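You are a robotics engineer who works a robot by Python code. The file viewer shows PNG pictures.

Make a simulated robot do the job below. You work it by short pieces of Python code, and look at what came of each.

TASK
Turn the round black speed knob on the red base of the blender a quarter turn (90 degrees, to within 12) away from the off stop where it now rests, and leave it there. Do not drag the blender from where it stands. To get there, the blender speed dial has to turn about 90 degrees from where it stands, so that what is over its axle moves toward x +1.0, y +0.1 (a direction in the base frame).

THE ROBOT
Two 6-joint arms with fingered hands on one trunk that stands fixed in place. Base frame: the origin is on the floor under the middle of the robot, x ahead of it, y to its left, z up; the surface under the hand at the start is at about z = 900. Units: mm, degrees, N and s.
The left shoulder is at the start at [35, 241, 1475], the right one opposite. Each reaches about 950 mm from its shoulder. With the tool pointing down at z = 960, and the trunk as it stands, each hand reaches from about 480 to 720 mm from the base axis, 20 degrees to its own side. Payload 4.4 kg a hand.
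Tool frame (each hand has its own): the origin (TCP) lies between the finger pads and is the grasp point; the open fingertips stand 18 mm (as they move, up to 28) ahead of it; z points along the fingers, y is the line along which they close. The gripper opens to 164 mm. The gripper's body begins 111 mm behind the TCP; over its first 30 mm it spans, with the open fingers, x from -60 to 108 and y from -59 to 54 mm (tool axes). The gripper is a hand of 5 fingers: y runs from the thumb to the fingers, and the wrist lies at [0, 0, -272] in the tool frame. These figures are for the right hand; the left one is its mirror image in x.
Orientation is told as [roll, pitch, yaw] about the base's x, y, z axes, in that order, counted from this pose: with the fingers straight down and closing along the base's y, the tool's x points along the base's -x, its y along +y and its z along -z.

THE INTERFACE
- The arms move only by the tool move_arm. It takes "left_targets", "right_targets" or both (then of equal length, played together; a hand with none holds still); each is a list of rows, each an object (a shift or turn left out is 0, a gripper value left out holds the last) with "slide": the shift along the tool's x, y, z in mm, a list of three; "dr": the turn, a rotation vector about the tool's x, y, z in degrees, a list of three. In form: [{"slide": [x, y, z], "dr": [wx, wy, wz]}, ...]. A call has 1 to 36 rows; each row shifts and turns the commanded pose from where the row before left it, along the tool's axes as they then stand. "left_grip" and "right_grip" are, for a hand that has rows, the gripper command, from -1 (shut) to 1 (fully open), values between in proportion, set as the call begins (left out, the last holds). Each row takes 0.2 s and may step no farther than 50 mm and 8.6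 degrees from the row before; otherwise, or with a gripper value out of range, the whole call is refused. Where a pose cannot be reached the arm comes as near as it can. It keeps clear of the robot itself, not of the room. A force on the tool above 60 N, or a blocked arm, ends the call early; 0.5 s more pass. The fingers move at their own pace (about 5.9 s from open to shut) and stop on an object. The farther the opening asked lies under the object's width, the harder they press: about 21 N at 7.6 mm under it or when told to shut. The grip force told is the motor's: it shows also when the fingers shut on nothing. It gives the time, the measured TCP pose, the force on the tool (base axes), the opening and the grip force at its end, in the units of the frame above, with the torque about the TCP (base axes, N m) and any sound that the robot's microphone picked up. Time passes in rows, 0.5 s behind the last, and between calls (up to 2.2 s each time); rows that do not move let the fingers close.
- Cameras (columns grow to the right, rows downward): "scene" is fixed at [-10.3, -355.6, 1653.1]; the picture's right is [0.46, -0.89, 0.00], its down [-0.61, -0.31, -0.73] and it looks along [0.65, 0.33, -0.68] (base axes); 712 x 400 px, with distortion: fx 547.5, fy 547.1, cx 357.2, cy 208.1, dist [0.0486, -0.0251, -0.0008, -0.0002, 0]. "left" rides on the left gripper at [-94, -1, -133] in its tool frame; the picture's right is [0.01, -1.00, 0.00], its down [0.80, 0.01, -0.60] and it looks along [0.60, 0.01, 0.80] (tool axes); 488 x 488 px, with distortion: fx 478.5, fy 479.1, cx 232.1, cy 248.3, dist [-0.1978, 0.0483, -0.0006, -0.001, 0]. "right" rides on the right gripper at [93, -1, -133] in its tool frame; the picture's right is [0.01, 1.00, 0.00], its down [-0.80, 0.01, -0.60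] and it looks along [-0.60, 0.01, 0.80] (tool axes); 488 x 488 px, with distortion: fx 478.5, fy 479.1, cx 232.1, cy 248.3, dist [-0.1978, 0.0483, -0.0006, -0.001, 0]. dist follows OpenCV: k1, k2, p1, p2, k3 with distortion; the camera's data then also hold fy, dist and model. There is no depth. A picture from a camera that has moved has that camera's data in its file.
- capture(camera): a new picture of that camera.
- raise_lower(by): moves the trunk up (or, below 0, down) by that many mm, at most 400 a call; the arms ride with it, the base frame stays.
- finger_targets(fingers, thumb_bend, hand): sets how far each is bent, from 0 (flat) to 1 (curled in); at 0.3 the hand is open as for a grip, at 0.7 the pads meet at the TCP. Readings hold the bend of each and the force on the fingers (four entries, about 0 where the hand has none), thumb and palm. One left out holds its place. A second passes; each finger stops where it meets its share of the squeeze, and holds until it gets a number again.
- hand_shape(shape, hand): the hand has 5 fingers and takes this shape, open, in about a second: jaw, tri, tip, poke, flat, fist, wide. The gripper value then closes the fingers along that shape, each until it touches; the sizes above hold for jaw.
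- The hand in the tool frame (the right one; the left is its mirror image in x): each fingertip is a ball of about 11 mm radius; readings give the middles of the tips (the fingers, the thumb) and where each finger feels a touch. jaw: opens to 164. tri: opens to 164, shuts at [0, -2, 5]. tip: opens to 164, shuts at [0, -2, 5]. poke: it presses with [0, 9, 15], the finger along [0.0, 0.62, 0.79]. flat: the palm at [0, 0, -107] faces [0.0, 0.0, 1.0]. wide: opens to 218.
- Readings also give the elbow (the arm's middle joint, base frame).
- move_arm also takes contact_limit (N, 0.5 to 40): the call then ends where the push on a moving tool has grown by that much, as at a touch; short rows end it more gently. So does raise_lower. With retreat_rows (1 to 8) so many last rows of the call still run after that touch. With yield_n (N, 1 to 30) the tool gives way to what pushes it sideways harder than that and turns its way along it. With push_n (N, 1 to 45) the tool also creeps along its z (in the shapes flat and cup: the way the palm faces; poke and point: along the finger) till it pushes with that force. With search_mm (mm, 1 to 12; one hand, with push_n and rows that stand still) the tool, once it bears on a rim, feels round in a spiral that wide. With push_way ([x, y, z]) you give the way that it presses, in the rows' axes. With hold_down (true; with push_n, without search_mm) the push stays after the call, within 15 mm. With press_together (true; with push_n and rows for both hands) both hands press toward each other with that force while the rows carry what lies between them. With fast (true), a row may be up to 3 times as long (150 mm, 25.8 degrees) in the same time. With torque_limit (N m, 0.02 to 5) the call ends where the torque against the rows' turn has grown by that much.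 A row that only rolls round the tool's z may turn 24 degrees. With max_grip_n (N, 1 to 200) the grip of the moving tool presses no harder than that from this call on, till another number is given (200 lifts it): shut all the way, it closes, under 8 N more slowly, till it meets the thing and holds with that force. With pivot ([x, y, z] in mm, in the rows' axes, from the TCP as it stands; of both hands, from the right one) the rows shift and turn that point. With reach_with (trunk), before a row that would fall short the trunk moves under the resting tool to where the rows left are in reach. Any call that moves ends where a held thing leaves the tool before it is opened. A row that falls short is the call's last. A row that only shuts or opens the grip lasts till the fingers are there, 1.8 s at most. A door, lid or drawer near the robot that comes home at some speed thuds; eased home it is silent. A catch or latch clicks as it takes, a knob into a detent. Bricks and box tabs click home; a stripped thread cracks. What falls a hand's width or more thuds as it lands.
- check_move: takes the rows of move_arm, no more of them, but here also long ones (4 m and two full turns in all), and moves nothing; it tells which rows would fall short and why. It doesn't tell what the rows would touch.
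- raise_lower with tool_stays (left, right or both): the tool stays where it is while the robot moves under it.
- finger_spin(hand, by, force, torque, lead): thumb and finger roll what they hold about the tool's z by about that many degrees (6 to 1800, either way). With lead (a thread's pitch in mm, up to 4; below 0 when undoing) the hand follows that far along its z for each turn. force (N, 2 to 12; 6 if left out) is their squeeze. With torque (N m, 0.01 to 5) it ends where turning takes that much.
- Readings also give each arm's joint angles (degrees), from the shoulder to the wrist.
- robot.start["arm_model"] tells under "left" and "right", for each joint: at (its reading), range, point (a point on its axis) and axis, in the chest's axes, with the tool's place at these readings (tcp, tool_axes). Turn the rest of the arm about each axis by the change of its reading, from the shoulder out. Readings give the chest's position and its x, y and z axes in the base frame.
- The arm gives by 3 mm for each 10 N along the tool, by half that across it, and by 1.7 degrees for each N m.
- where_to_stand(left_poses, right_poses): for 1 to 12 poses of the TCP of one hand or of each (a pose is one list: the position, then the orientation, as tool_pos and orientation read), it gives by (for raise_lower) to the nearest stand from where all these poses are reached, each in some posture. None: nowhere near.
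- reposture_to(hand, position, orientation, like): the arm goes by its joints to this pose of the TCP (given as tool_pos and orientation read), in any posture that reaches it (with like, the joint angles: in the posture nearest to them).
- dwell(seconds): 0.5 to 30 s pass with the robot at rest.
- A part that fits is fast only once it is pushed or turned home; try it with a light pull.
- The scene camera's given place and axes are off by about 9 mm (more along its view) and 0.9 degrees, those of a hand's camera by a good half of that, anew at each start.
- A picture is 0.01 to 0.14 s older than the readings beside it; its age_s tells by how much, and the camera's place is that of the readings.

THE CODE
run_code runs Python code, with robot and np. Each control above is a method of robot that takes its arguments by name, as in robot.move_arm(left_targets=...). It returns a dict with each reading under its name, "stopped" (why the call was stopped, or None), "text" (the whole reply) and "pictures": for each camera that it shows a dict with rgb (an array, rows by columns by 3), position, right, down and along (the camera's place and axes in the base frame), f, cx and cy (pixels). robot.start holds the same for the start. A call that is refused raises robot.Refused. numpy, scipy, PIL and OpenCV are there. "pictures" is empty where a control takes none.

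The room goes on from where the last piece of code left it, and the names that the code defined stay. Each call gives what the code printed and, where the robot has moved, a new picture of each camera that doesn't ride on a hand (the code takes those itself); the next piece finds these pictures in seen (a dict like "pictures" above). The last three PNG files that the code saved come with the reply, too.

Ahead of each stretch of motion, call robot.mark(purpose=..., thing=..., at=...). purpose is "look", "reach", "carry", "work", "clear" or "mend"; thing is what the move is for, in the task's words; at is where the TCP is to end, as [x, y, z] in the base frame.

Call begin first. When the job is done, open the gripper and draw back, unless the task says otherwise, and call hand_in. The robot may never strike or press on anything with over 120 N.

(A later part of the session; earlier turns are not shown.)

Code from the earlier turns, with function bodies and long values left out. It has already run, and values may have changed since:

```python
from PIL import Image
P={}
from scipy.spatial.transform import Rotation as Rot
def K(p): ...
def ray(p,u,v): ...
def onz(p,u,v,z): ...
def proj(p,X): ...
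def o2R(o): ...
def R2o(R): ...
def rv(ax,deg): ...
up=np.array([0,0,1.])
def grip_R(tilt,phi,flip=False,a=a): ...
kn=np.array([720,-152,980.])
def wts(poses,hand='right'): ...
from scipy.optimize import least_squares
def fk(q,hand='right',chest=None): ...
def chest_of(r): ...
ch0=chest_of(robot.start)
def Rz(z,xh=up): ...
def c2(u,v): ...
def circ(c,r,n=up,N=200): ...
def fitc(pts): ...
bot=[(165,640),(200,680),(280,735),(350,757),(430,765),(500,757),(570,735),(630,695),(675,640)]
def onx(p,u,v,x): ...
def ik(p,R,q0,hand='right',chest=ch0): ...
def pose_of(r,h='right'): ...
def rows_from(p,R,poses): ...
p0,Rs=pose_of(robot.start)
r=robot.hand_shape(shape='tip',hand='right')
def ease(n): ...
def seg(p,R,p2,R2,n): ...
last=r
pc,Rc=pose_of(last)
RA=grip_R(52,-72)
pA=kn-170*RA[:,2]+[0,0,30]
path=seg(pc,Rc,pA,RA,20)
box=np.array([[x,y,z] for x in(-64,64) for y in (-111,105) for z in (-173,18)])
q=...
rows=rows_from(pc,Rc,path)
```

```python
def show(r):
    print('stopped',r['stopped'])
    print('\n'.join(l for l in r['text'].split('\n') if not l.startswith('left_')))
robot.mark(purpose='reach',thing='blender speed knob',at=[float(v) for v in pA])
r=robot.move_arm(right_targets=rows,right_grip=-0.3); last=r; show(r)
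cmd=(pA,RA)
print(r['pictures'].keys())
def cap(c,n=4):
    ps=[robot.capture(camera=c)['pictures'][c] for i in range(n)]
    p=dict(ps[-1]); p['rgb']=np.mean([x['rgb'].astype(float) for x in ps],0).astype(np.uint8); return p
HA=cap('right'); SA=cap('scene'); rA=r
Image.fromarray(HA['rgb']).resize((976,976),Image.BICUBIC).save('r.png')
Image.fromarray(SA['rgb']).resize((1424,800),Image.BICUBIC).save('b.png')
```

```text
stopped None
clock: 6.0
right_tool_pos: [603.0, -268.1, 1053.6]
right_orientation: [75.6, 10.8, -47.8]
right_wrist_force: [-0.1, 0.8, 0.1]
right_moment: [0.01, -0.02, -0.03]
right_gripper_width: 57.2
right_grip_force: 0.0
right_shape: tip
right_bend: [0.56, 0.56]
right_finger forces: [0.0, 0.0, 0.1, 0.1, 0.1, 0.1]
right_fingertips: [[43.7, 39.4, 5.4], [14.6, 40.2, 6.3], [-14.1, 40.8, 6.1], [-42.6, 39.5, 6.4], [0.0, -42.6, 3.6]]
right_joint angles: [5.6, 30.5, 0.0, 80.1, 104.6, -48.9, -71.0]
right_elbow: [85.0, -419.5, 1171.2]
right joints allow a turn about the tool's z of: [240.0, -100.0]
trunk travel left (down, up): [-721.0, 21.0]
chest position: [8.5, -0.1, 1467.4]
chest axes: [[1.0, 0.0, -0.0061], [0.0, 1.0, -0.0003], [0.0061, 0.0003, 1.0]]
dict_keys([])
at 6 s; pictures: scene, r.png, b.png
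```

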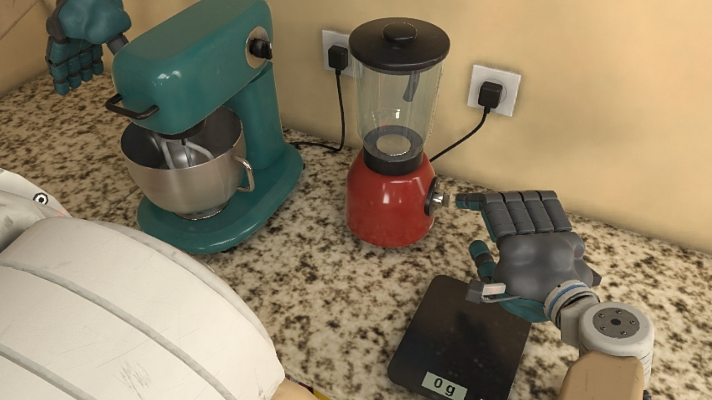

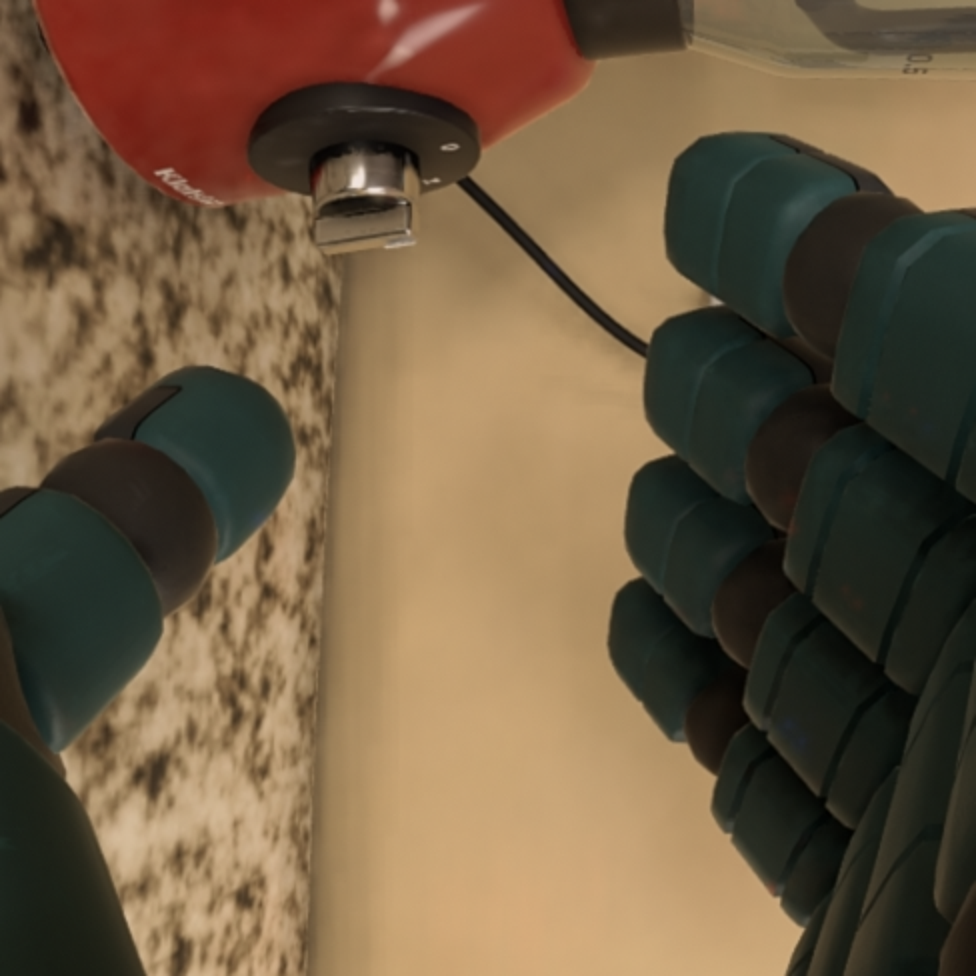

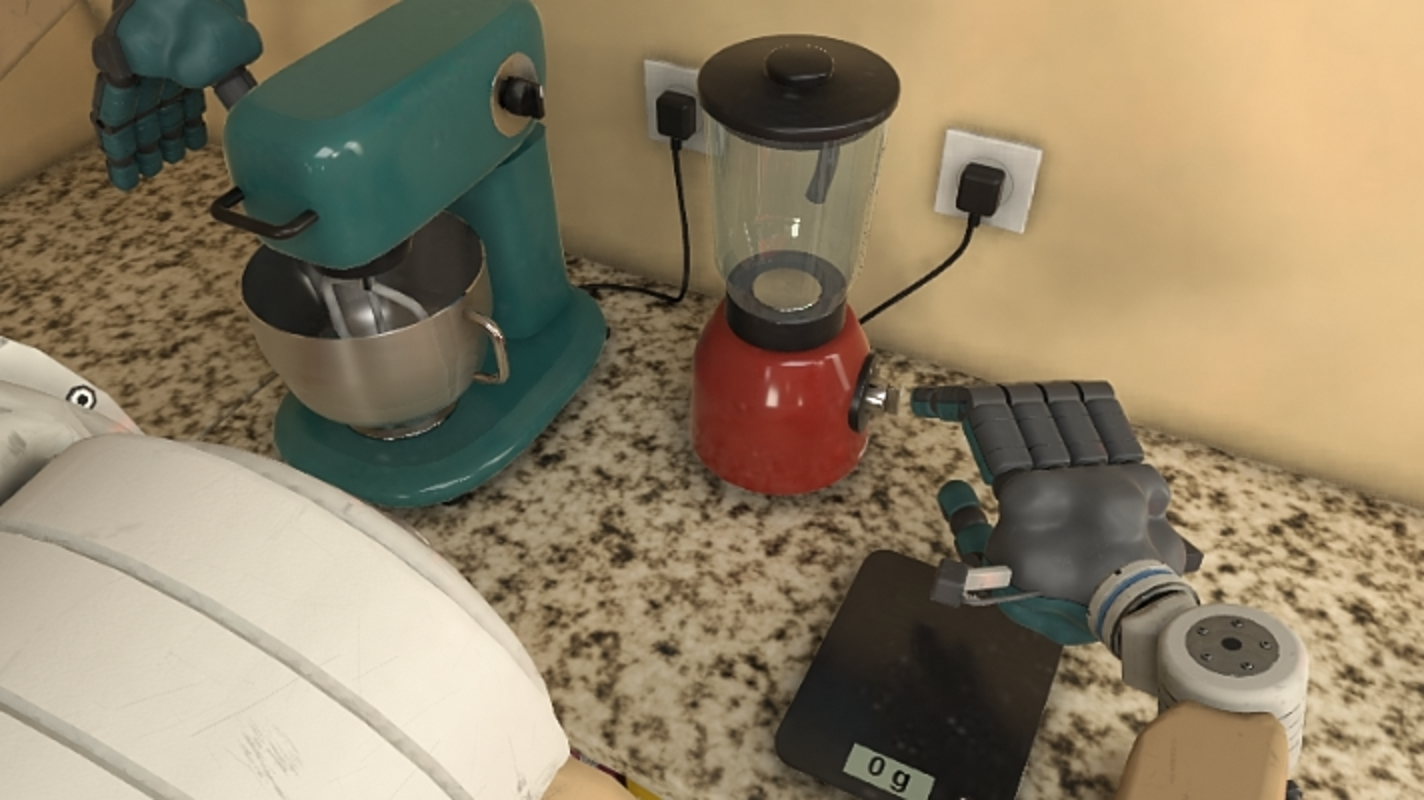

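```python
from PIL import ImageDraw
def zoom(p,box,s,name,pts=None,curves=None,gamma=0.75,grid=10):
    a_=(255*(p['rgb']/255.)**gamma).astype(np.uint8)
    im=Image.fromarray(a_).crop(box).resize(((box[2]-box[0])*s,(box[3]-box[1])*s),Image.BICUBIC)
    d=ImageDraw.Draw(im); T=lambda u,v:((u+.5-box[0])*s,(v+.5-box[1])*s)
    if grid:
        for u in range(-(-box[0]//grid)*grid,box[2],grid): x,_=T(u,0); d.line([(x,0),(x,8)],fill='cyan'); d.text((x+2,8),str(u),fill='cyan')
        for v in range(-(-box[1]//grid)*grid,box[3],grid): _,y=T(0,v); d.line([(0,y),(8,y)],fill='cyan'); d.text((10,y-5),str(v),fill='cyan')
    for c in (curves or []): d.line([T(*x) for x in proj(p,c)],fill='lime',width=1)
    if pts is not None:
        for x in proj(p,pts): x,y=T(*x); d.ellipse([x-3,y-3,x+3,y+3],outline='yellow')
    im.save(name)
def tips(r):
    p,R=pose_of(r); return np.array(r['right_fingertips'])@R.T+p
def balls(p,r): return [circ(t,11,t-p['position']) for t in tips(r)]
zoom(HA,(115,30,250,140),8,'a.png')
zoom(SA,(415,170,525,290),9,'b.png',pts=tips(rA),curves=balls(SA,rA))
zoom(HA,(0,0,488,488),2,'r.png',pts=tips(rA),curves=balls(HA,rA)+[circ([712,-55,905],88),np.array([[874,y,900] for y in range(-500,-100,20)])],grid=50)
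print({k:v for k,v in HA.items() if k!='rgb'})
```

```text
{'position': array([ 449.9, -291.6, 1101.5]), 'right': array([0.3, 0. , 1. ]), 'down': array([ 0.1, -1. ,  0. ]), 'along': array([ 0.9,  0.1, -0.3]), 'f': 478.5, 'cx': 232.1, 'cy': 248.3, 'fy': 479.1, 'dist': array([-0.2,  0. , -0. , -0. ,  0. ]), 'model': 'radial', 'age_s': 0.025}
at 6 s; pictures: a.png, b.png, r.png
```

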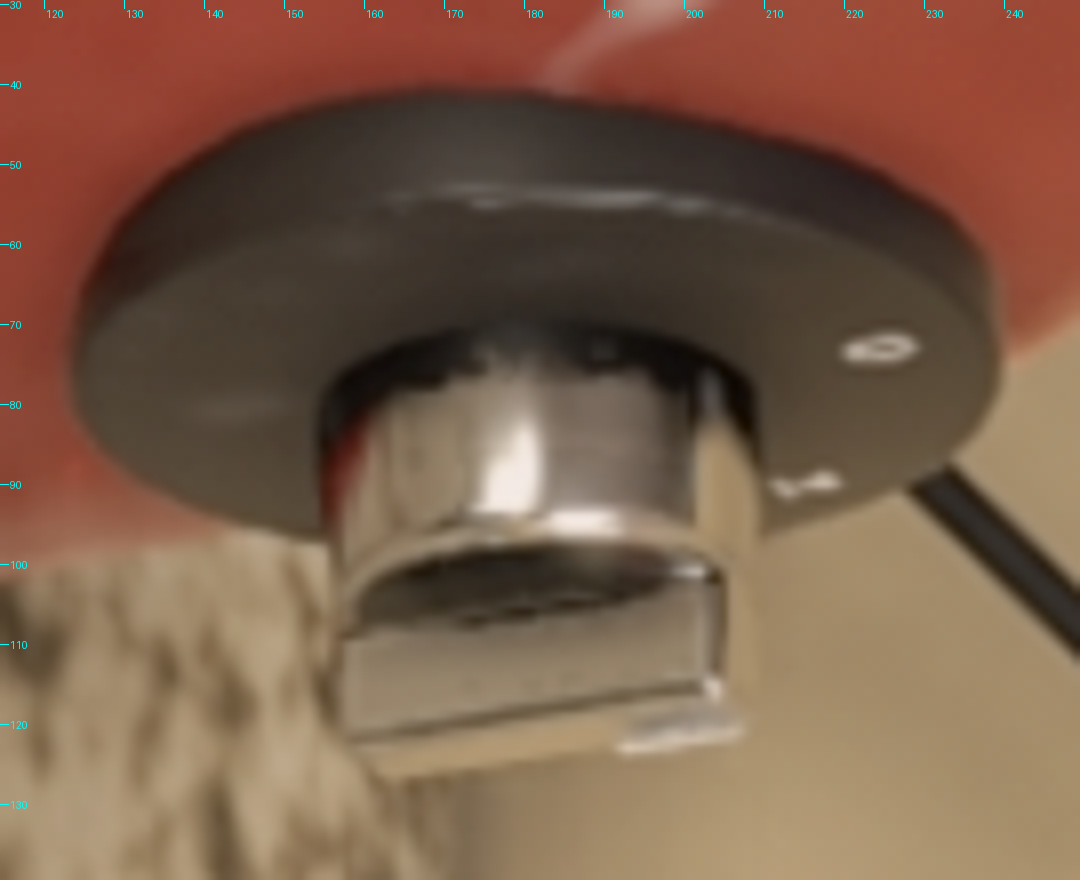

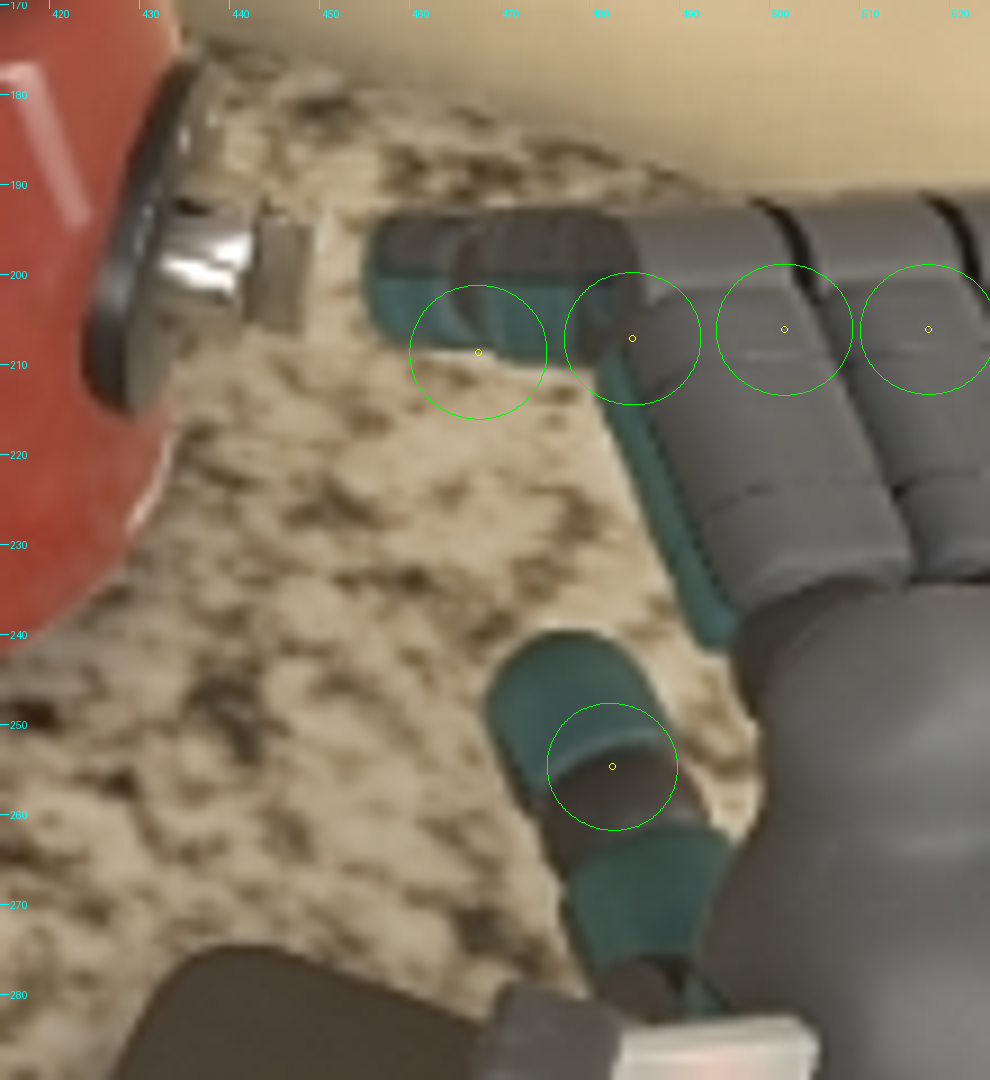

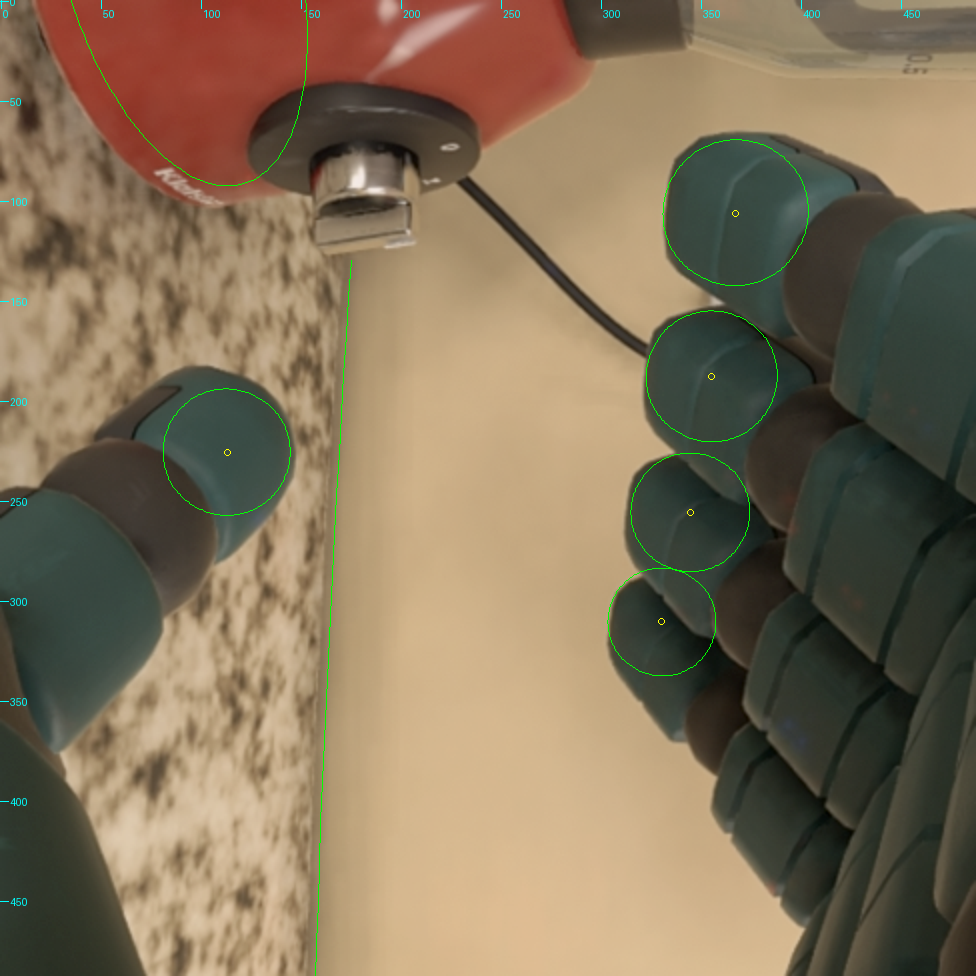

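```python
def adj(p,x):
    C=np.stack([p['right'],p['down'],p['along']],1); C2=C@Rot.from_rotvec(np.radians(x[3:6])).as_matrix()
    q=dict(p); q['position']=p['position']+C@x[:3]; q['right'],q['down'],q['along']=C2.T; return q
def dcurve(p,curve,uv):
    c=proj(p,curve); out=[]
    A_=c[:-1];B_=c[1:]-c[:-1]
    for x in np.array(uv,float):
        t=np.clip(((x-A_)*B_).sum(1)/((B_*B_).sum(1)+1e-9),0,1); D=A_+B_*t[:,None]-x; d=np.linalg.norm(D,axis=1); i=d.argmin()
        out.append(d[i]*np.sign(B_[i,0]*D[i,1]-B_[i,1]*D[i,0]))
    return np.array(out)
zA=lambda u,v:(115+u/8-.5,30+v/8-.5)
plateA=[zA(*x) for x in [(72,380),(100,450),(200,510),(310,541),(780,537),(900,492),(975,430),(1001,360),(700,208),(600,198),(480,199)]]
faceA=[zA(*x) for x in [(335,600),(400,552),(480,528),(590,520),(680,535),(760,610)]]
botA=[(x/2-.5,y/2-.5) for x,y in [(38,3),(55,55),(85,110),(120,160)]]
botS=[c2(*p) for p in bot]
H0=P['right']
def knobframe(az):
    n=np.array([np.sin(np.radians(az)),-np.cos(np.radians(az)),0]); return n,np.cross(up,n)
def res(x):
    s=adj(SA,x[:6]); h=adj(HA,x[6:12]); h0=adj(H0,x[6:12]); c=x[12:15]; n,e=knobframe(x[15]); Rp,rk,Lk,Lf,hf,dB,rB,zB=x[16:24]; wx=x[24]; zc=x[25]
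    T=tips(rA)
    o=[x[:3]/[6,6,10],x[3:6]/.6,x[6:9]/[3,3,5],x[9:12]/.35,[(x[15]-5.7)/2.5,(zB-907)/4,(zc-900)/2]]
    o+=[(proj(s,T[[0,4]])-[[463,201],[477.5,248]]).ravel()/1.2]
    o+=[(proj(h,T)-[[368,105],[355,187],[343,256],[331,313],[111,222]]).ravel()/3]
    o+=[dcurve(h,circ(c,Rp,n),plateA)/.7,dcurve(h,circ(c+n*Lk,rk,n),faceA)/1.]
    o+=[(proj(h,[c+n*Lf+up*hf,c+n*Lf-up*hf])-[zA(730,708),zA(368,762)]).ravel()/1]
    o+=[(proj(s,[c+n*Lf+up*hf,c+n*Lf-up*hf])-[[449.8,193.3],[448.3,205.6]]).ravel()/.8]
    o+=[dcurve(s,circ(c,Rp,n),[(429.5,216),(428.5,209),(431,196.5),(434.5,183),(437.5,177)])/.8]
    b=c-n*dB; b[2]=zB
    o+=[dcurve(h,circ(b,rB),botA)/1.5,dcurve(s,circ(b,rB),botS)/1.]
    wl=np.array([[wx,y,zc] for y in range(-700,300,20)])
    o+=[dcurve(h,wl[12:30],[(171,140),(165,250),(155,480)])/1.5,dcurve(h0,wl[:30],[(60,427),(240,431),(420,428)])/1.5,dcurve(s,wl,[(440,173.7),(499.5,191.2),(565,212)])/1.5]
    return np.concatenate([np.ravel(v) for v in o])
x0=np.r_[np.zeros(12),715,-145,980,5.7,36,17,18,28,15,88,88,907,874,900]
sol=least_squares(res,x0,diff_step=None,x_scale='jac'); X=sol.x
sd=np.sqrt(np.diag(np.linalg.inv(sol.jac.T@sol.jac)))
np.set_printoptions(precision=2,suppress=True,linewidth=160)
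print(X);print(sd);print(sol.fun)
```

```text
[   4.58    2.19    0.89   -0.49    0.14    0.45    0.55    1.63    0.95    0.59   -0.19    0.63  705.64 -152.42  982.77    5.49   37.03   16.84   16.51
   27.69   15.41   83.46   87.44  909.73  863.02  900.48]
[4.68 4.38 8.38 0.27 0.29 0.39 0.94 0.82 1.49 0.19 0.24 0.18 3.1  1.65 1.55 0.42 0.52 0.49 0.41 0.55 0.48 1.61 2.08 2.74 3.43 1.86]
[ 0.76  0.36  0.09 -0.82  0.23  0.75  0.18  0.54  0.19  1.69 -0.54  1.8  -0.08  0.68  0.24  0.21  0.5   0.88 -0.33 -0.75 -0.51  0.02 -0.29  0.79 -0.36  0.3
 -0.79  0.42  1.68  0.98 -1.94 -2.64 -2.37 -0.13  1.63  3.44  0.02 -1.3  -0.9  -0.1   1.36  1.99  0.47 -0.85 -1.2  -1.36 -1.47  0.95 -1.62 -0.99  0.18 -0.06
 -0.36  0.34 -0.6   0.2   0.29 -0.43 -0.2   0.47 -0.15  0.33 -0.22 -0.11  0.31 -0.15 -0.21 -0.28 -0.14 -0.16  0.16 -0.14 -0.46 -0.46  0.98  0.8   0.98 -1.31
 -0.39 -0.72 -0.06]
at 6 s; pictures: none, as the robot has not moved
```

```python
c=np.array([707.,-152.3,982.5]); n,e=knobframe(5.6); rk=17.
def ballpos(th,rad,ax): return c+n*ax+rad*(np.sin(np.radians(th))*e+np.cos(np.radians(th))*up)
RW=grip_R(60,-62,a=-n)
tipT=np.array([43.5,24,6.3])
pB=ballpos(-40,52,19)-RW@tipT
pc,Rc=cmd
path=seg(pc,Rc,pB,RW,12)
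work=[(ballpos(t,27,14.5)-RW@tipT,RW) for t in (-28,-10,10,28,40)]
print(robot.check_move(right_targets=rows_from(pc,Rc,path+work))['text'])
q=np.array(last['right_joint angles']); bc=c-n*84
for p,R in path[2::3]+work:
    q,er=ik(p,R,q); cam=p+R@[108,0,-133]; t=p+R@tipT
    print(p,q,round(er,1),'cam dist',round(np.linalg.norm((cam-bc)[:2])),'tip ax',round((t-c)@n,1),'thumb knuckle',p+R@[0,-75,-60],'body',p+R@[-60,-59,-111])
```

```text
every row is in reach
right fingertips at the last pose, as now bent (base frame): [[732.0, -165.0, 1020.0], [747.0, -189.0, 1013.0], [762.0, -212.0, 1006.0], [777.0, -236.0, 999.0], [715.0, -205.0, 937.0]]
[ 618.63 -258.65 1040.45] [  8.97  27.71   0.    75.99  99.69 -48.47 -68.73] 0.0 cam dist 312 tip ax 58.5 thumb knuckle [ 551.69 -301.35  986.4 ] body [ 560.   -379.44 1003.39]
[ 643.19 -241.84 1022.45] [ 12.24  24.16   0.    73.14  91.27 -46.7  -63.43] 0.0 cam dist 275 tip ax 43.2 thumb knuckle [ 571.84 -282.86  972.94] body [ 577.88 -360.86  991.29]
[ 667.75 -225.02 1004.44] [ 15.86  20.78   0.    69.3   83.31 -44.96 -58.58] 0.0 cam dist 237 tip ax 28.1 thumb knuckle [ 592.3  -264.1   959.66] body [ 596.16 -341.88  979.49]
[ 682.68 -214.79  993.49] [ 18.27  18.83   0.    66.4   78.8  -43.81 -55.89] 0.0 cam dist 214 tip ax 19.0 thumb knuckle [ 604.9  -252.56  951.67] body [ 607.49 -330.14  972.45]
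[ 702.89 -208.29  977.5 ] [ 22.65  17.57   0.    57.46  82.36 -42.55 -62.33] 0.0 cam dist 195 tip ax 14.5 thumb knuckle [ 625.11 -246.06  935.67] body [ 627.7  -323.64  956.45]
[ 710.84 -207.51  980.25] [ 24.1   17.57   0.    55.72  82.67 -42.52 -62.77] 0.0 cam dist 188 tip ax 14.5 thumb knuckle [ 633.06 -245.28  938.42] body [ 635.65 -322.86  959.2 ]
[ 720.17 -206.6   980.25] [ 26.04  17.48   0.    52.67  83.78 -42.34 -64.38] 0.0 cam dist 181 tip ax 14.5 thumb knuckle [ 642.39 -244.37  938.42] body [ 644.98 -321.95  959.2 ]
[ 728.12 -205.82  977.5 ] [ 27.98  17.32   0.    49.07  85.47 -42.09 -66.83] 0.0 cam dist 175 tip ax 14.5 thumb knuckle [ 650.34 -243.59  935.67] body [ 652.93 -321.17  956.45]
[ 732.78 -205.36  974.34] [ 29.31  17.19   0.    46.31  86.94 -41.91 -68.95] 0.0 cam dist 171 tip ax 14.5 thumb knuckle [ 655.   -243.13  932.52] body [ 657.59 -320.71  953.29]
at 6 s; pictures: scene
```

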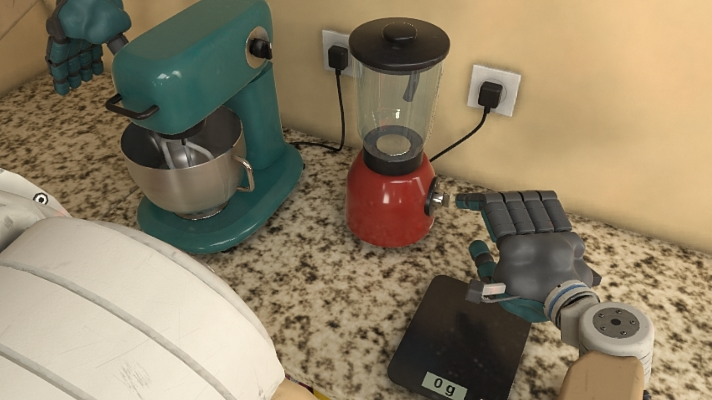

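```python
RW=grip_R(61,-58,a=-n)
tipT=np.array([43.5,21,6.3])
pB=ballpos(-38,52,20)-RW@tipT
pc,Rc=cmd
rows=rows_from(pc,Rc,seg(pc,Rc,pB,RW,11))
robot.mark(purpose='reach',thing='blender speed knob',at=[float(v) for v in pB])
r=robot.move_arm(right_targets=rows,right_grip=-0.76); last=r; show(r); cmd=(pB,RW)
print(pB,R2o(RW))
HB=cap('right'); SB=cap('scene'); rB=r
def knobcurves(ang=0,c_=None):
    cc=c if c_ is None else c_
    d=np.sin(np.radians(ang))*e+np.cos(np.radians(ang))*up
    return [circ(cc,37,n),circ(cc,rk,n),circ(cc+16.5*n,rk,n),np.array([cc+16.5*n+15.4*d,cc+27.7*n+15.4*d,cc+27.7*n-15.4*d,cc+16.5*n-15.4*d])]
hb=adj(HB,X[6:12]); sb=adj(SB,X[:6])
zoom(hb,(100,0,400,300),3,'r.png',pts=tips(r),curves=balls(hb,r)+knobcurves(),grid=20)
zoom(sb,(390,150,530,290),7,'b.png',pts=tips(r),curves=balls(sb,r))
```

```text
stopped None
clock: 8.7
right_tool_pos: [682.5, -216.2, 999.1]
right_orientation: [61.2, 14.9, -59.3]
right_wrist_force: [0.9, 0.6, 0.3]
right_moment: [0.02, 0.0, -0.05]
right_gripper_width: 18.6
right_grip_force: 0.1
right_shape: tip
right_bend: [0.65, 0.65]
right_finger forces: [0.1, 0.0, 0.0, 0.0, 0.1, 0.0]
right_fingertips: [[43.1, 20.7, 7.6], [13.9, 20.3, 6.8], [-14.0, 20.4, 6.9], [-43.0, 20.6, 6.2], [0.5, -24.1, 3.0]]
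right_joint angles: [17.3, 19.5, 0.0, 72.0, 70.5, -46.5, -44.6]
right_elbow: [159.4, -352.2, 1159.2]
right joints allow a turn about the tool's z of: [210.0, -120.0]
trunk travel left (down, up): [-721.0, 21.0]
chest position: [9.8, 1.4, 1468.7]
chest axes: [[1.0, 0.0, -0.0068], [0.0, 1.0, -0.0009], [0.0068, 0.0009, 1.0]]
[ 683.17 -216.03  997.41] [ 61.34  14.89 -59.22]
at 9 s; pictures: scene, r.png, b.png
```

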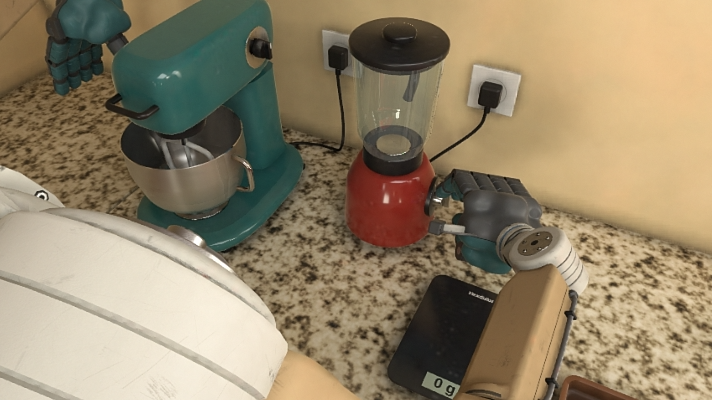

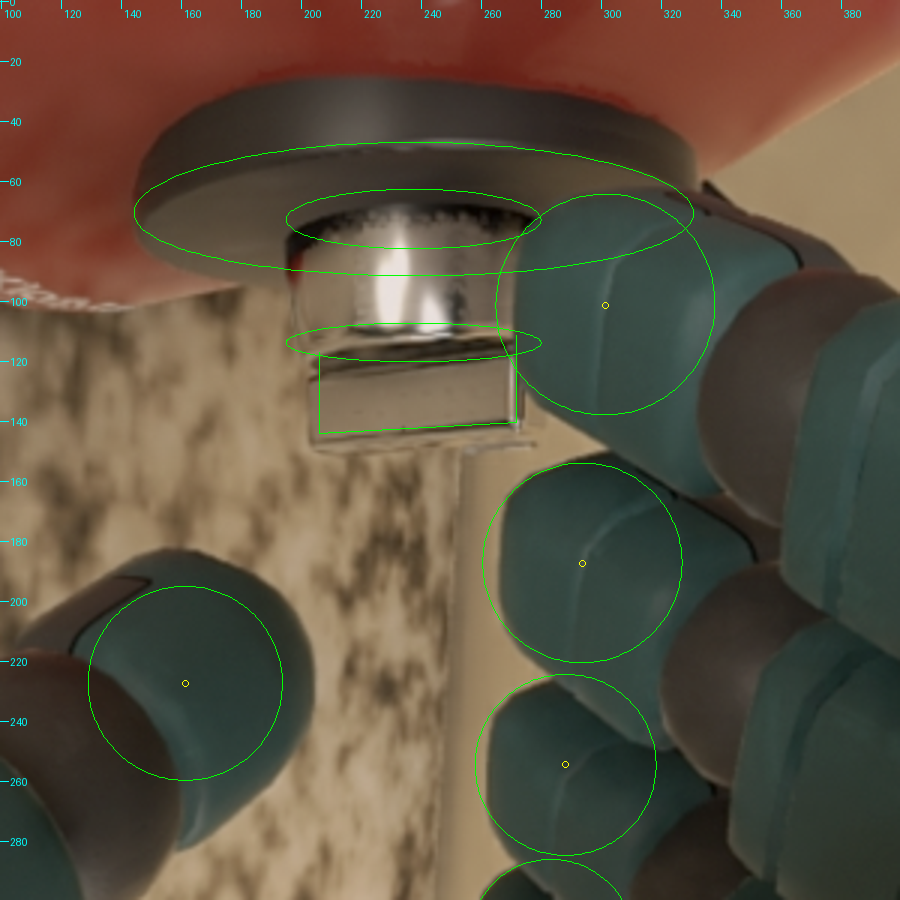

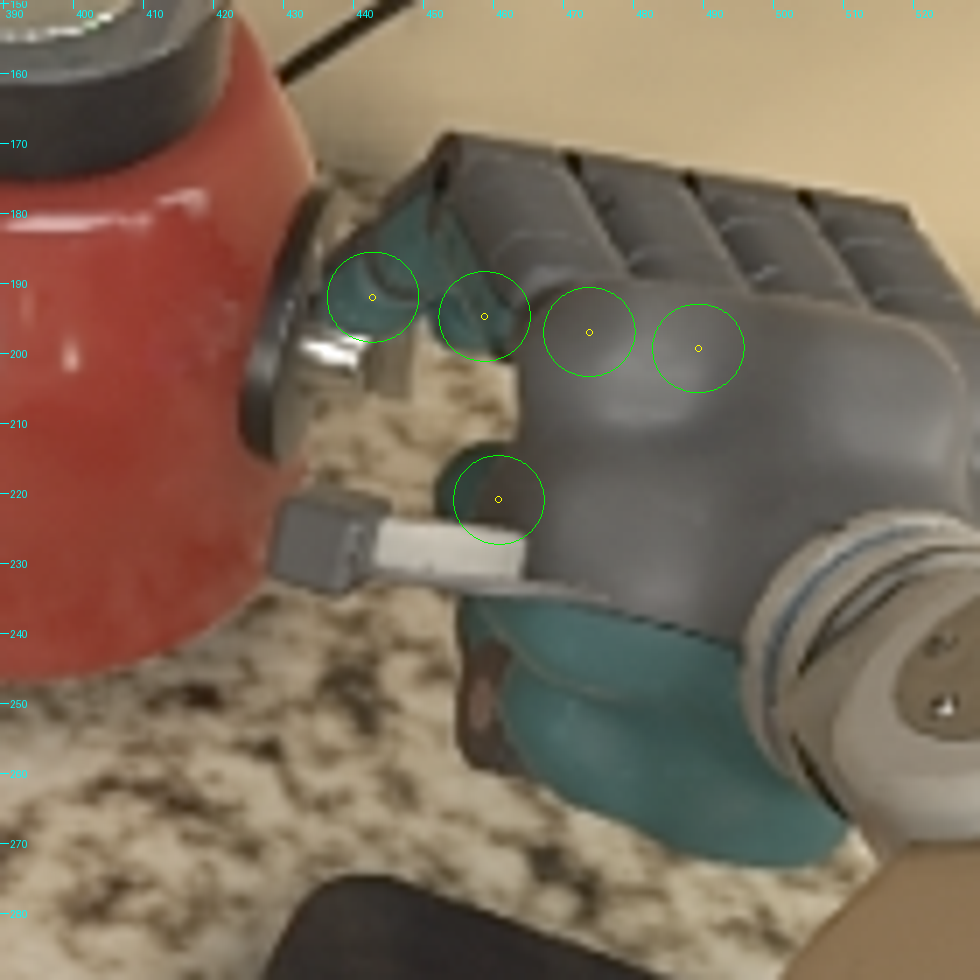

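```python
zoom(HB,(135,20,340,165),6,'a.png',gamma=0.6)
zoom(HB,(0,0,488,488),2,'r.png',gamma=0.6,grid=50,pts=tips(rB),curves=balls(HB,rB))
```

```text
at 9 s; pictures: a.png, r.png
```

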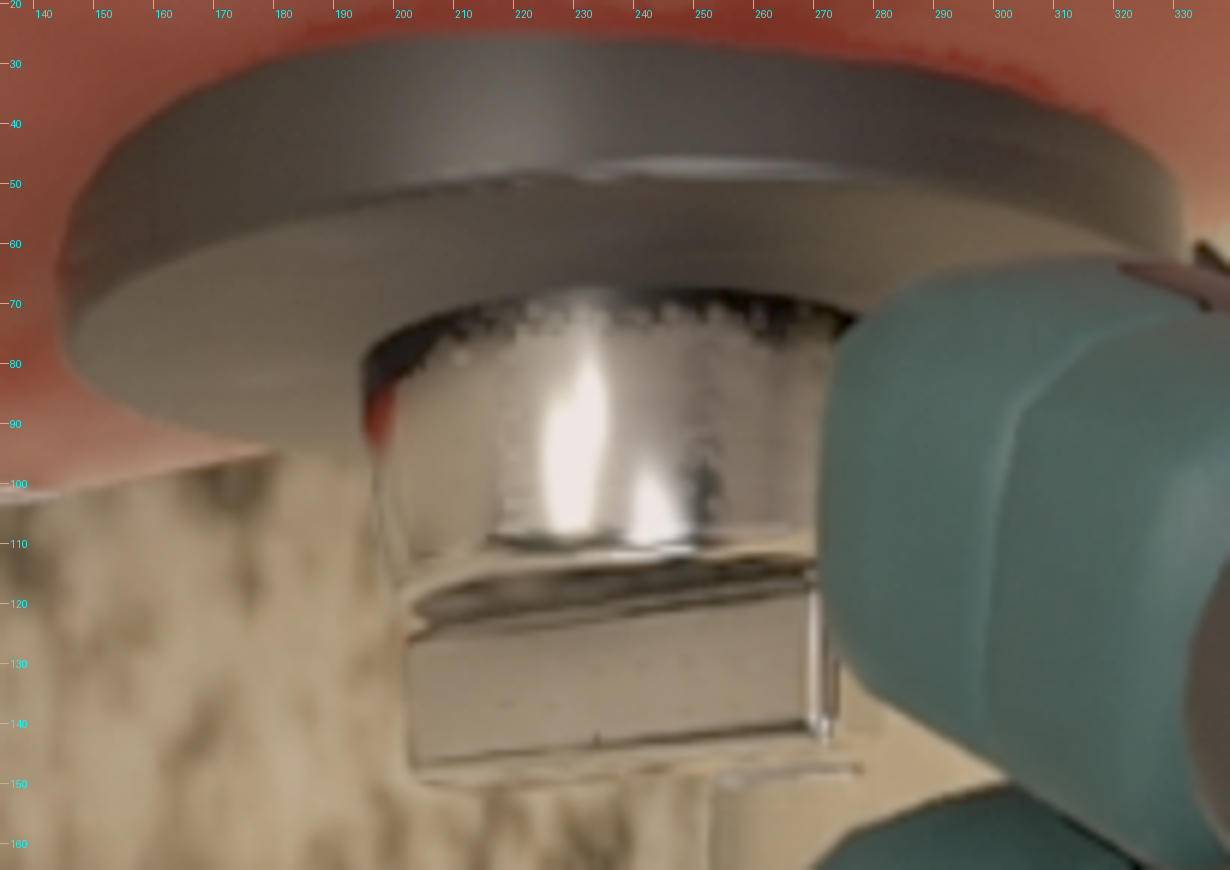

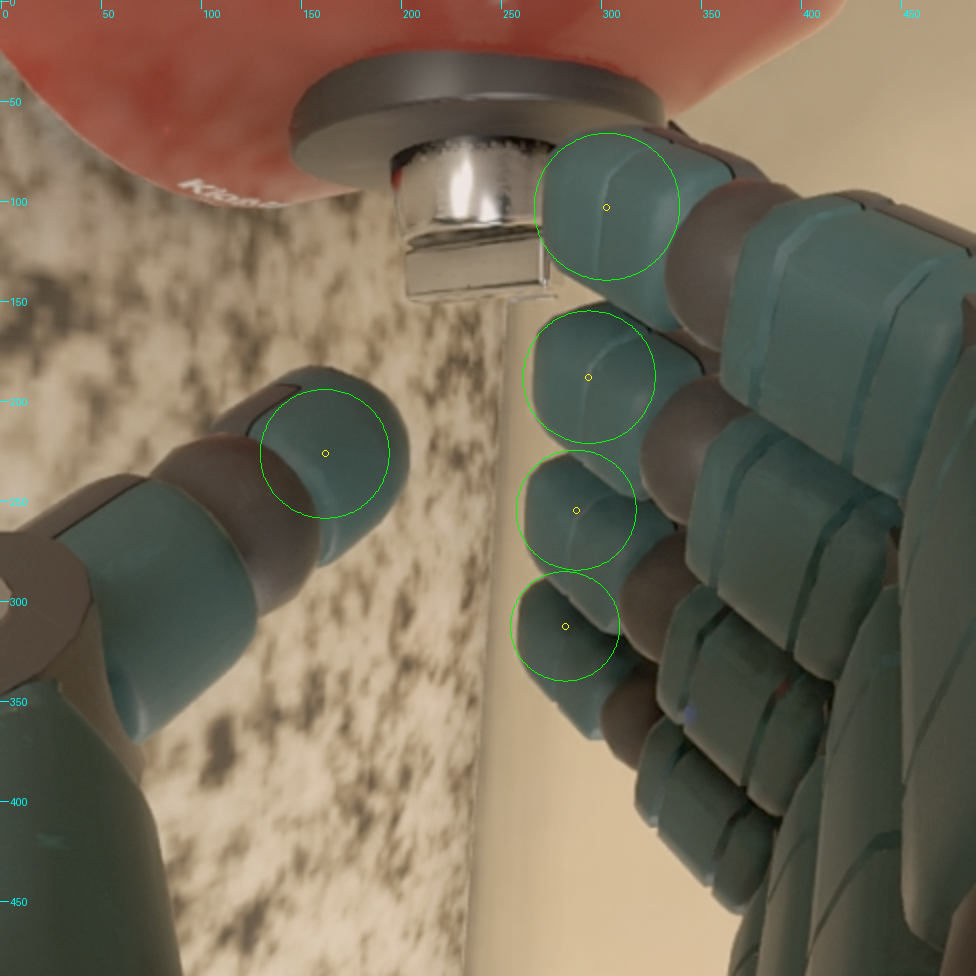

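```python
zB_=lambda u,v:(135+u/6-.5,20+v/6-.5)
plateB=[zB_(*x) for x in [(64,340),(100,395),(180,435),(270,452),(350,458),(130,272),(330,208),(480,184),(700,174),(900,188),(1100,232)]]
faceB=[zB_(*x) for x in [(400,595),(500,562),(620,548),(780,543)]]
baseB=[zB_(*x) for x in [(362,375),(420,325),(550,292),(700,287),(840,310)]]
baseA=[zA(*x) for x in [(317,420),(370,355),(480,322),(600,318),(720,355),(762,405)]]
def kf(az,el):
    n=np.array([np.sin(np.radians(az))*np.cos(np.radians(el)),-np.cos(np.radians(az))*np.cos(np.radians(el)),np.sin(np.radians(el))]); e=np.cross(up,n); e/=np.linalg.norm(e); return n,e,np.cross(n,e)
def res2(x):
    s=adj(SA,x[:6]); h=adj(adj(HA,x[6:12]),x[28:34]); hb=adj(HB,x[6:12]); c=x[12:15]; n,e,u=kf(x[15],x[25]); Rp,rk,Lk,Lf,hf,dB,rB_,zB=x[16:24]; wx=x[24]; rk0=x[26]; tf=x[27]
    T=tips(rA); TB=tips(rB)
    o=[x[:3]/[6,6,10],x[3:6]/.6,x[6:9]/[3,3,5],x[9:12]/.35,x[28:31]/.8,x[31:34]/.2,[(x[15]-5.7)/2.5,(zB-907)/4]]
    o+=[(proj(s,T[[0,4]])-[[463,201],[477.5,248]]).ravel()/1.2,(proj(s,TB[[0,4]])-[[442.5,192],[459.5,220]]).ravel()/1.2]
    o+=[(proj(adj(HA,x[6:12]),T)-[[368,105],[355,187],[343,256],[331,313],[111,222]]).ravel()/4,(proj(hb,TB)-[[305,101],[297,186],[290,255],[284,313],[164,224]]).ravel()/4]
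    o+=[dcurve(h,circ(c,Rp,n),plateA)/.7,dcurve(h,circ(c+n*Lk,rk,n),faceA),dcurve(h,circ(c,rk0,n),baseA)]
    o+=[dcurve(hb,circ(c,Rp,n),plateB)/.7,dcurve(hb,circ(c+n*Lk,rk,n),faceB),dcurve(hb,circ(c,rk0,n),baseB)]
    F=lambda sg,side,L:c+n*L+u*hf*sg+e*tf*side
    o+=[(proj(h,[F(1,-1,Lf),F(-1,-1,Lf),F(-1,1,Lf),F(1,-1,Lk),F(-1,-1,Lk)])-[zA(715,686),zA(345,742),zA(385,780),zA(708,575),zA(340,635)]).ravel()]
    o+=[(proj(hb,[F(1,-1,Lf),F(-1,-1,Lf),F(-1,1,Lf),F(1,-1,Lk),F(-1,-1,Lk)])-[zB_(822,730),zB_(410,770),zB_(455,788),zB_(812,580),zB_(405,632)]).ravel()]
    o+=[(proj(s,[F(1,0,Lf),F(-1,0,Lf)])-[[449.8,193.3],[448.3,205.6]]).ravel()/.8]
    o+=[dcurve(s,circ(c,Rp,n),[(429.5,216),(428.5,209),(431,196.5),(434.5,183),(437.5,177)])/.8]
    b=c-n*dB; b[2]=zB
    o+=[dcurve(h,circ(b,rB_),botA)/1.5,dcurve(s,circ(b,rB_),botS)/1.]
    return np.concatenate([np.ravel(v) for v in o]+[[(wx-870)/10]])
x0=np.r_[X[:25],2,17.5,3,np.zeros(6)]
sol=least_squares(res2,x0,x_scale='jac',loss='soft_l1'); X2=sol.x
sd=np.sqrt(np.diag(np.linalg.inv(sol.jac.T@sol.jac)))
print(X2[:12],'\n',X2[12:]);print(sd[12:]);print(sol.fun)
c=X2[12:15].copy(); n,e,u=kf(X2[15],X2[25])
def rel(p):
    d=p-c; return 'ax %.1f rad %.1f th %.1f'%(d@n,np.hypot(d@e,d@u),np.degrees(np.arctan2(d@e,d@u)))
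for t in tips(rB): print(rel(t))
```

```text
[ 0.74  2.83  1.65 -0.54  0.47  0.06 -0.37  0.57  1.13  0.13  0.05 -0.11] 
 [ 705.01 -155.42  982.58    4.89   36.15   17.06   17.07   27.03   15.53   84.24   87.26  908.67  870.      3.68   16.61    3.15    0.22   -0.02   -0.19
   -0.02    0.05   -0.02]
[ 2.59  1.    1.74  0.42  0.48  0.58  0.36  0.47  0.3   1.59  2.09  2.81 10.    0.38  0.49  0.44  0.73  0.7   0.78  0.15  0.16  0.19]
[ 0.12  0.47  0.16 -0.9   0.78  0.1  -0.12  0.19  0.23  0.37  0.13 -0.3   0.28 -0.03 -0.24 -0.11  0.27 -0.1  -0.32  0.42 -0.24  0.38  0.02 -0.37 -0.45 -0.23
  0.16  0.68  0.26 -0.09  0.45 -0.01  0.71 -0.15  0.09 -0.6   0.49  0.66 -0.15  0.13 -0.44  0.32 -0.38 -0.2  -0.31 -0.06 -0.43  0.4  -0.16  0.4   0.85  0.98
 -0.23  0.08  0.84 -0.64  0.23  0.1   0.08  1.27  0.42 -0.46 -1.04 -0.81  0.24 -1.56  0.68  0.55  0.2   0.28 -1.59  0.16  0.91 -0.6  -0.03  0.99 -0.42 -0.03
 -0.22 -0.11 -0.13 -1.78  1.21 -0.67 -1.34 -2.8  -1.77  2.31  1.52  1.29  0.42  0.78  0.47  0.34  0.8  -0.28 -1.2   1.1  -1.38  0.67 -1.08 -0.44 -0.11 -0.05
  0.69  1.16 -1.12  0.28 -1.73 -0.06 -0.77 -0.19 -0.39  0.42  0.48 -0.33 -0.3   0.58  0.08 -0.31  0.39 -0.19  0.28 -0.39 -0.15  0.26 -0.14 -0.14 -0.15  0.04
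  0.03  0.3  -0.16  0.  ]
ax 19.9 rad 49.8 th -35.8
ax 45.2 rad 35.9 th -29.5
ax 68.9 rad 23.3 th -14.4
ax 93.9 rad 15.2 th 23.1
ax 56.4 rad 39.4 th -102.9
at 9 s; pictures: none, as the robot has not moved
```

```python
def ballpos(th,rad,ax): return c+n*ax+rad*(np.sin(np.radians(th))*e+np.cos(np.radians(th))*u)
def knobcurves(ang=0,c_=None):
    cc=c if c_ is None else c_
    d=np.sin(np.radians(ang))*e+np.cos(np.radians(ang))*u; t=np.cross(d,n)*3.15
    out=[circ(cc,36.15,n),circ(cc+17*n,17,n)]
    for s_ in (1,-1): out.append(np.array([cc+17*n+15.5*d,cc+27*n+15.5*d,cc+27*n-15.5*d,cc+17*n-15.5*d])+s_*t)
    return out
t0_=tips(last)[0]; _,Rm=pose_of(last)
w1=ballpos(-29,33,16)
pts=[t0_+(w1-t0_)*s for s in (0.2,0.45,0.7,0.88,1)]+[ballpos(-29,rr,16) for rr in np.arange(32,22.9,-1)]
rows=rows_from(t0_,Rm,[(p,Rm) for p in pts])
robot.mark(purpose='reach',thing='blender speed knob',at=[float(v) for v in ballpos(-29,27,16)-Rm@tipT])
r=robot.move_arm(right_targets=rows,contact_limit=3.5); last=r; show(r)
def look(r,ang=0):
    H=cap('right'); S_=cap('scene')
    h=adj(H,X2[6:12]); s=adj(S_,X2[:6])
    for t in tips(r): print(rel(t))
    F=np.array(r['right_wrist_force']); print('F n,e,u',F@n,F@e,F@u)
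    zoom(h,(100,20,380,240),4,'a.png',gamma=.6,grid=20)
    zoom(h,(100,20,380,240),4,'r.png',gamma=.6,pts=tips(r),curves=balls(h,r)+knobcurves(ang),grid=20)
    zoom(s,(390,150,530,290),7,'b.png')
    return H,S_
HC,SC=look(r); rC=r
```

```text
stopped stopped in row 15 (right hand): the force on the tool changed by as much as was asked; the commanded pose now lies on the row's line, as far along as the tool got
clock: 12.4
right_tool_pos: [698.7, -210.4, 981.0]
right_orientation: [61.4, 14.9, -59.2]
right_wrist_force: [0.4, 0.2, 2.5]
right_moment: [0.04, -0.07, 0.07]
right_gripper_width: 18.9
right_grip_force: 0.1
right_shape: tip
right_bend: [0.65, 0.65]
right_finger forces: [1.8, 0.0, 0.0, 0.0, 0.0, 0.0]
right_fingertips: [[43.1, 20.7, 7.6], [13.9, 20.3, 6.8], [-14.0, 20.4, 6.9], [-43.0, 20.6, 6.2], [0.5, -24.1, 3.0]]
right_touch: [[37.0, 19.6, 14.3], -, -, -, -]
right_joint angles: [20.5, 18.3, 0.0, 64.7, 73.3, -44.9, -50.2]
right_elbow: [180.9, -343.3, 1164.6]
right joints allow a turn about the tool's z of: [220.0, -120.0]
trunk travel left (down, up): [-721.0, 21.0]
chest position: [9.5, 1.5, 1468.7]
chest axes: [[1.0, 0.0, -0.0066], [0.0, 1.0, -0.001], [0.0066, 0.001, 1.0]]
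stopped in row 15 (right hand): the force on the tool changed by as much as was asked; the commanded pose now lies on the row's line, as far along as the tool got
ax 14.4 rad 26.0 th -29.1
ax 39.6 rad 13.6 th -4.6
ax 63.3 rad 11.9 th 65.7
ax 88.4 rad 22.9 th 99.3
ax 50.9 rad 34.4 th -140.8
F n,e,u -0.004381100113327062 0.41558731960851125 2.5054476617447845
at 12 s; pictures: scene, a.png, r.png, b.png
```

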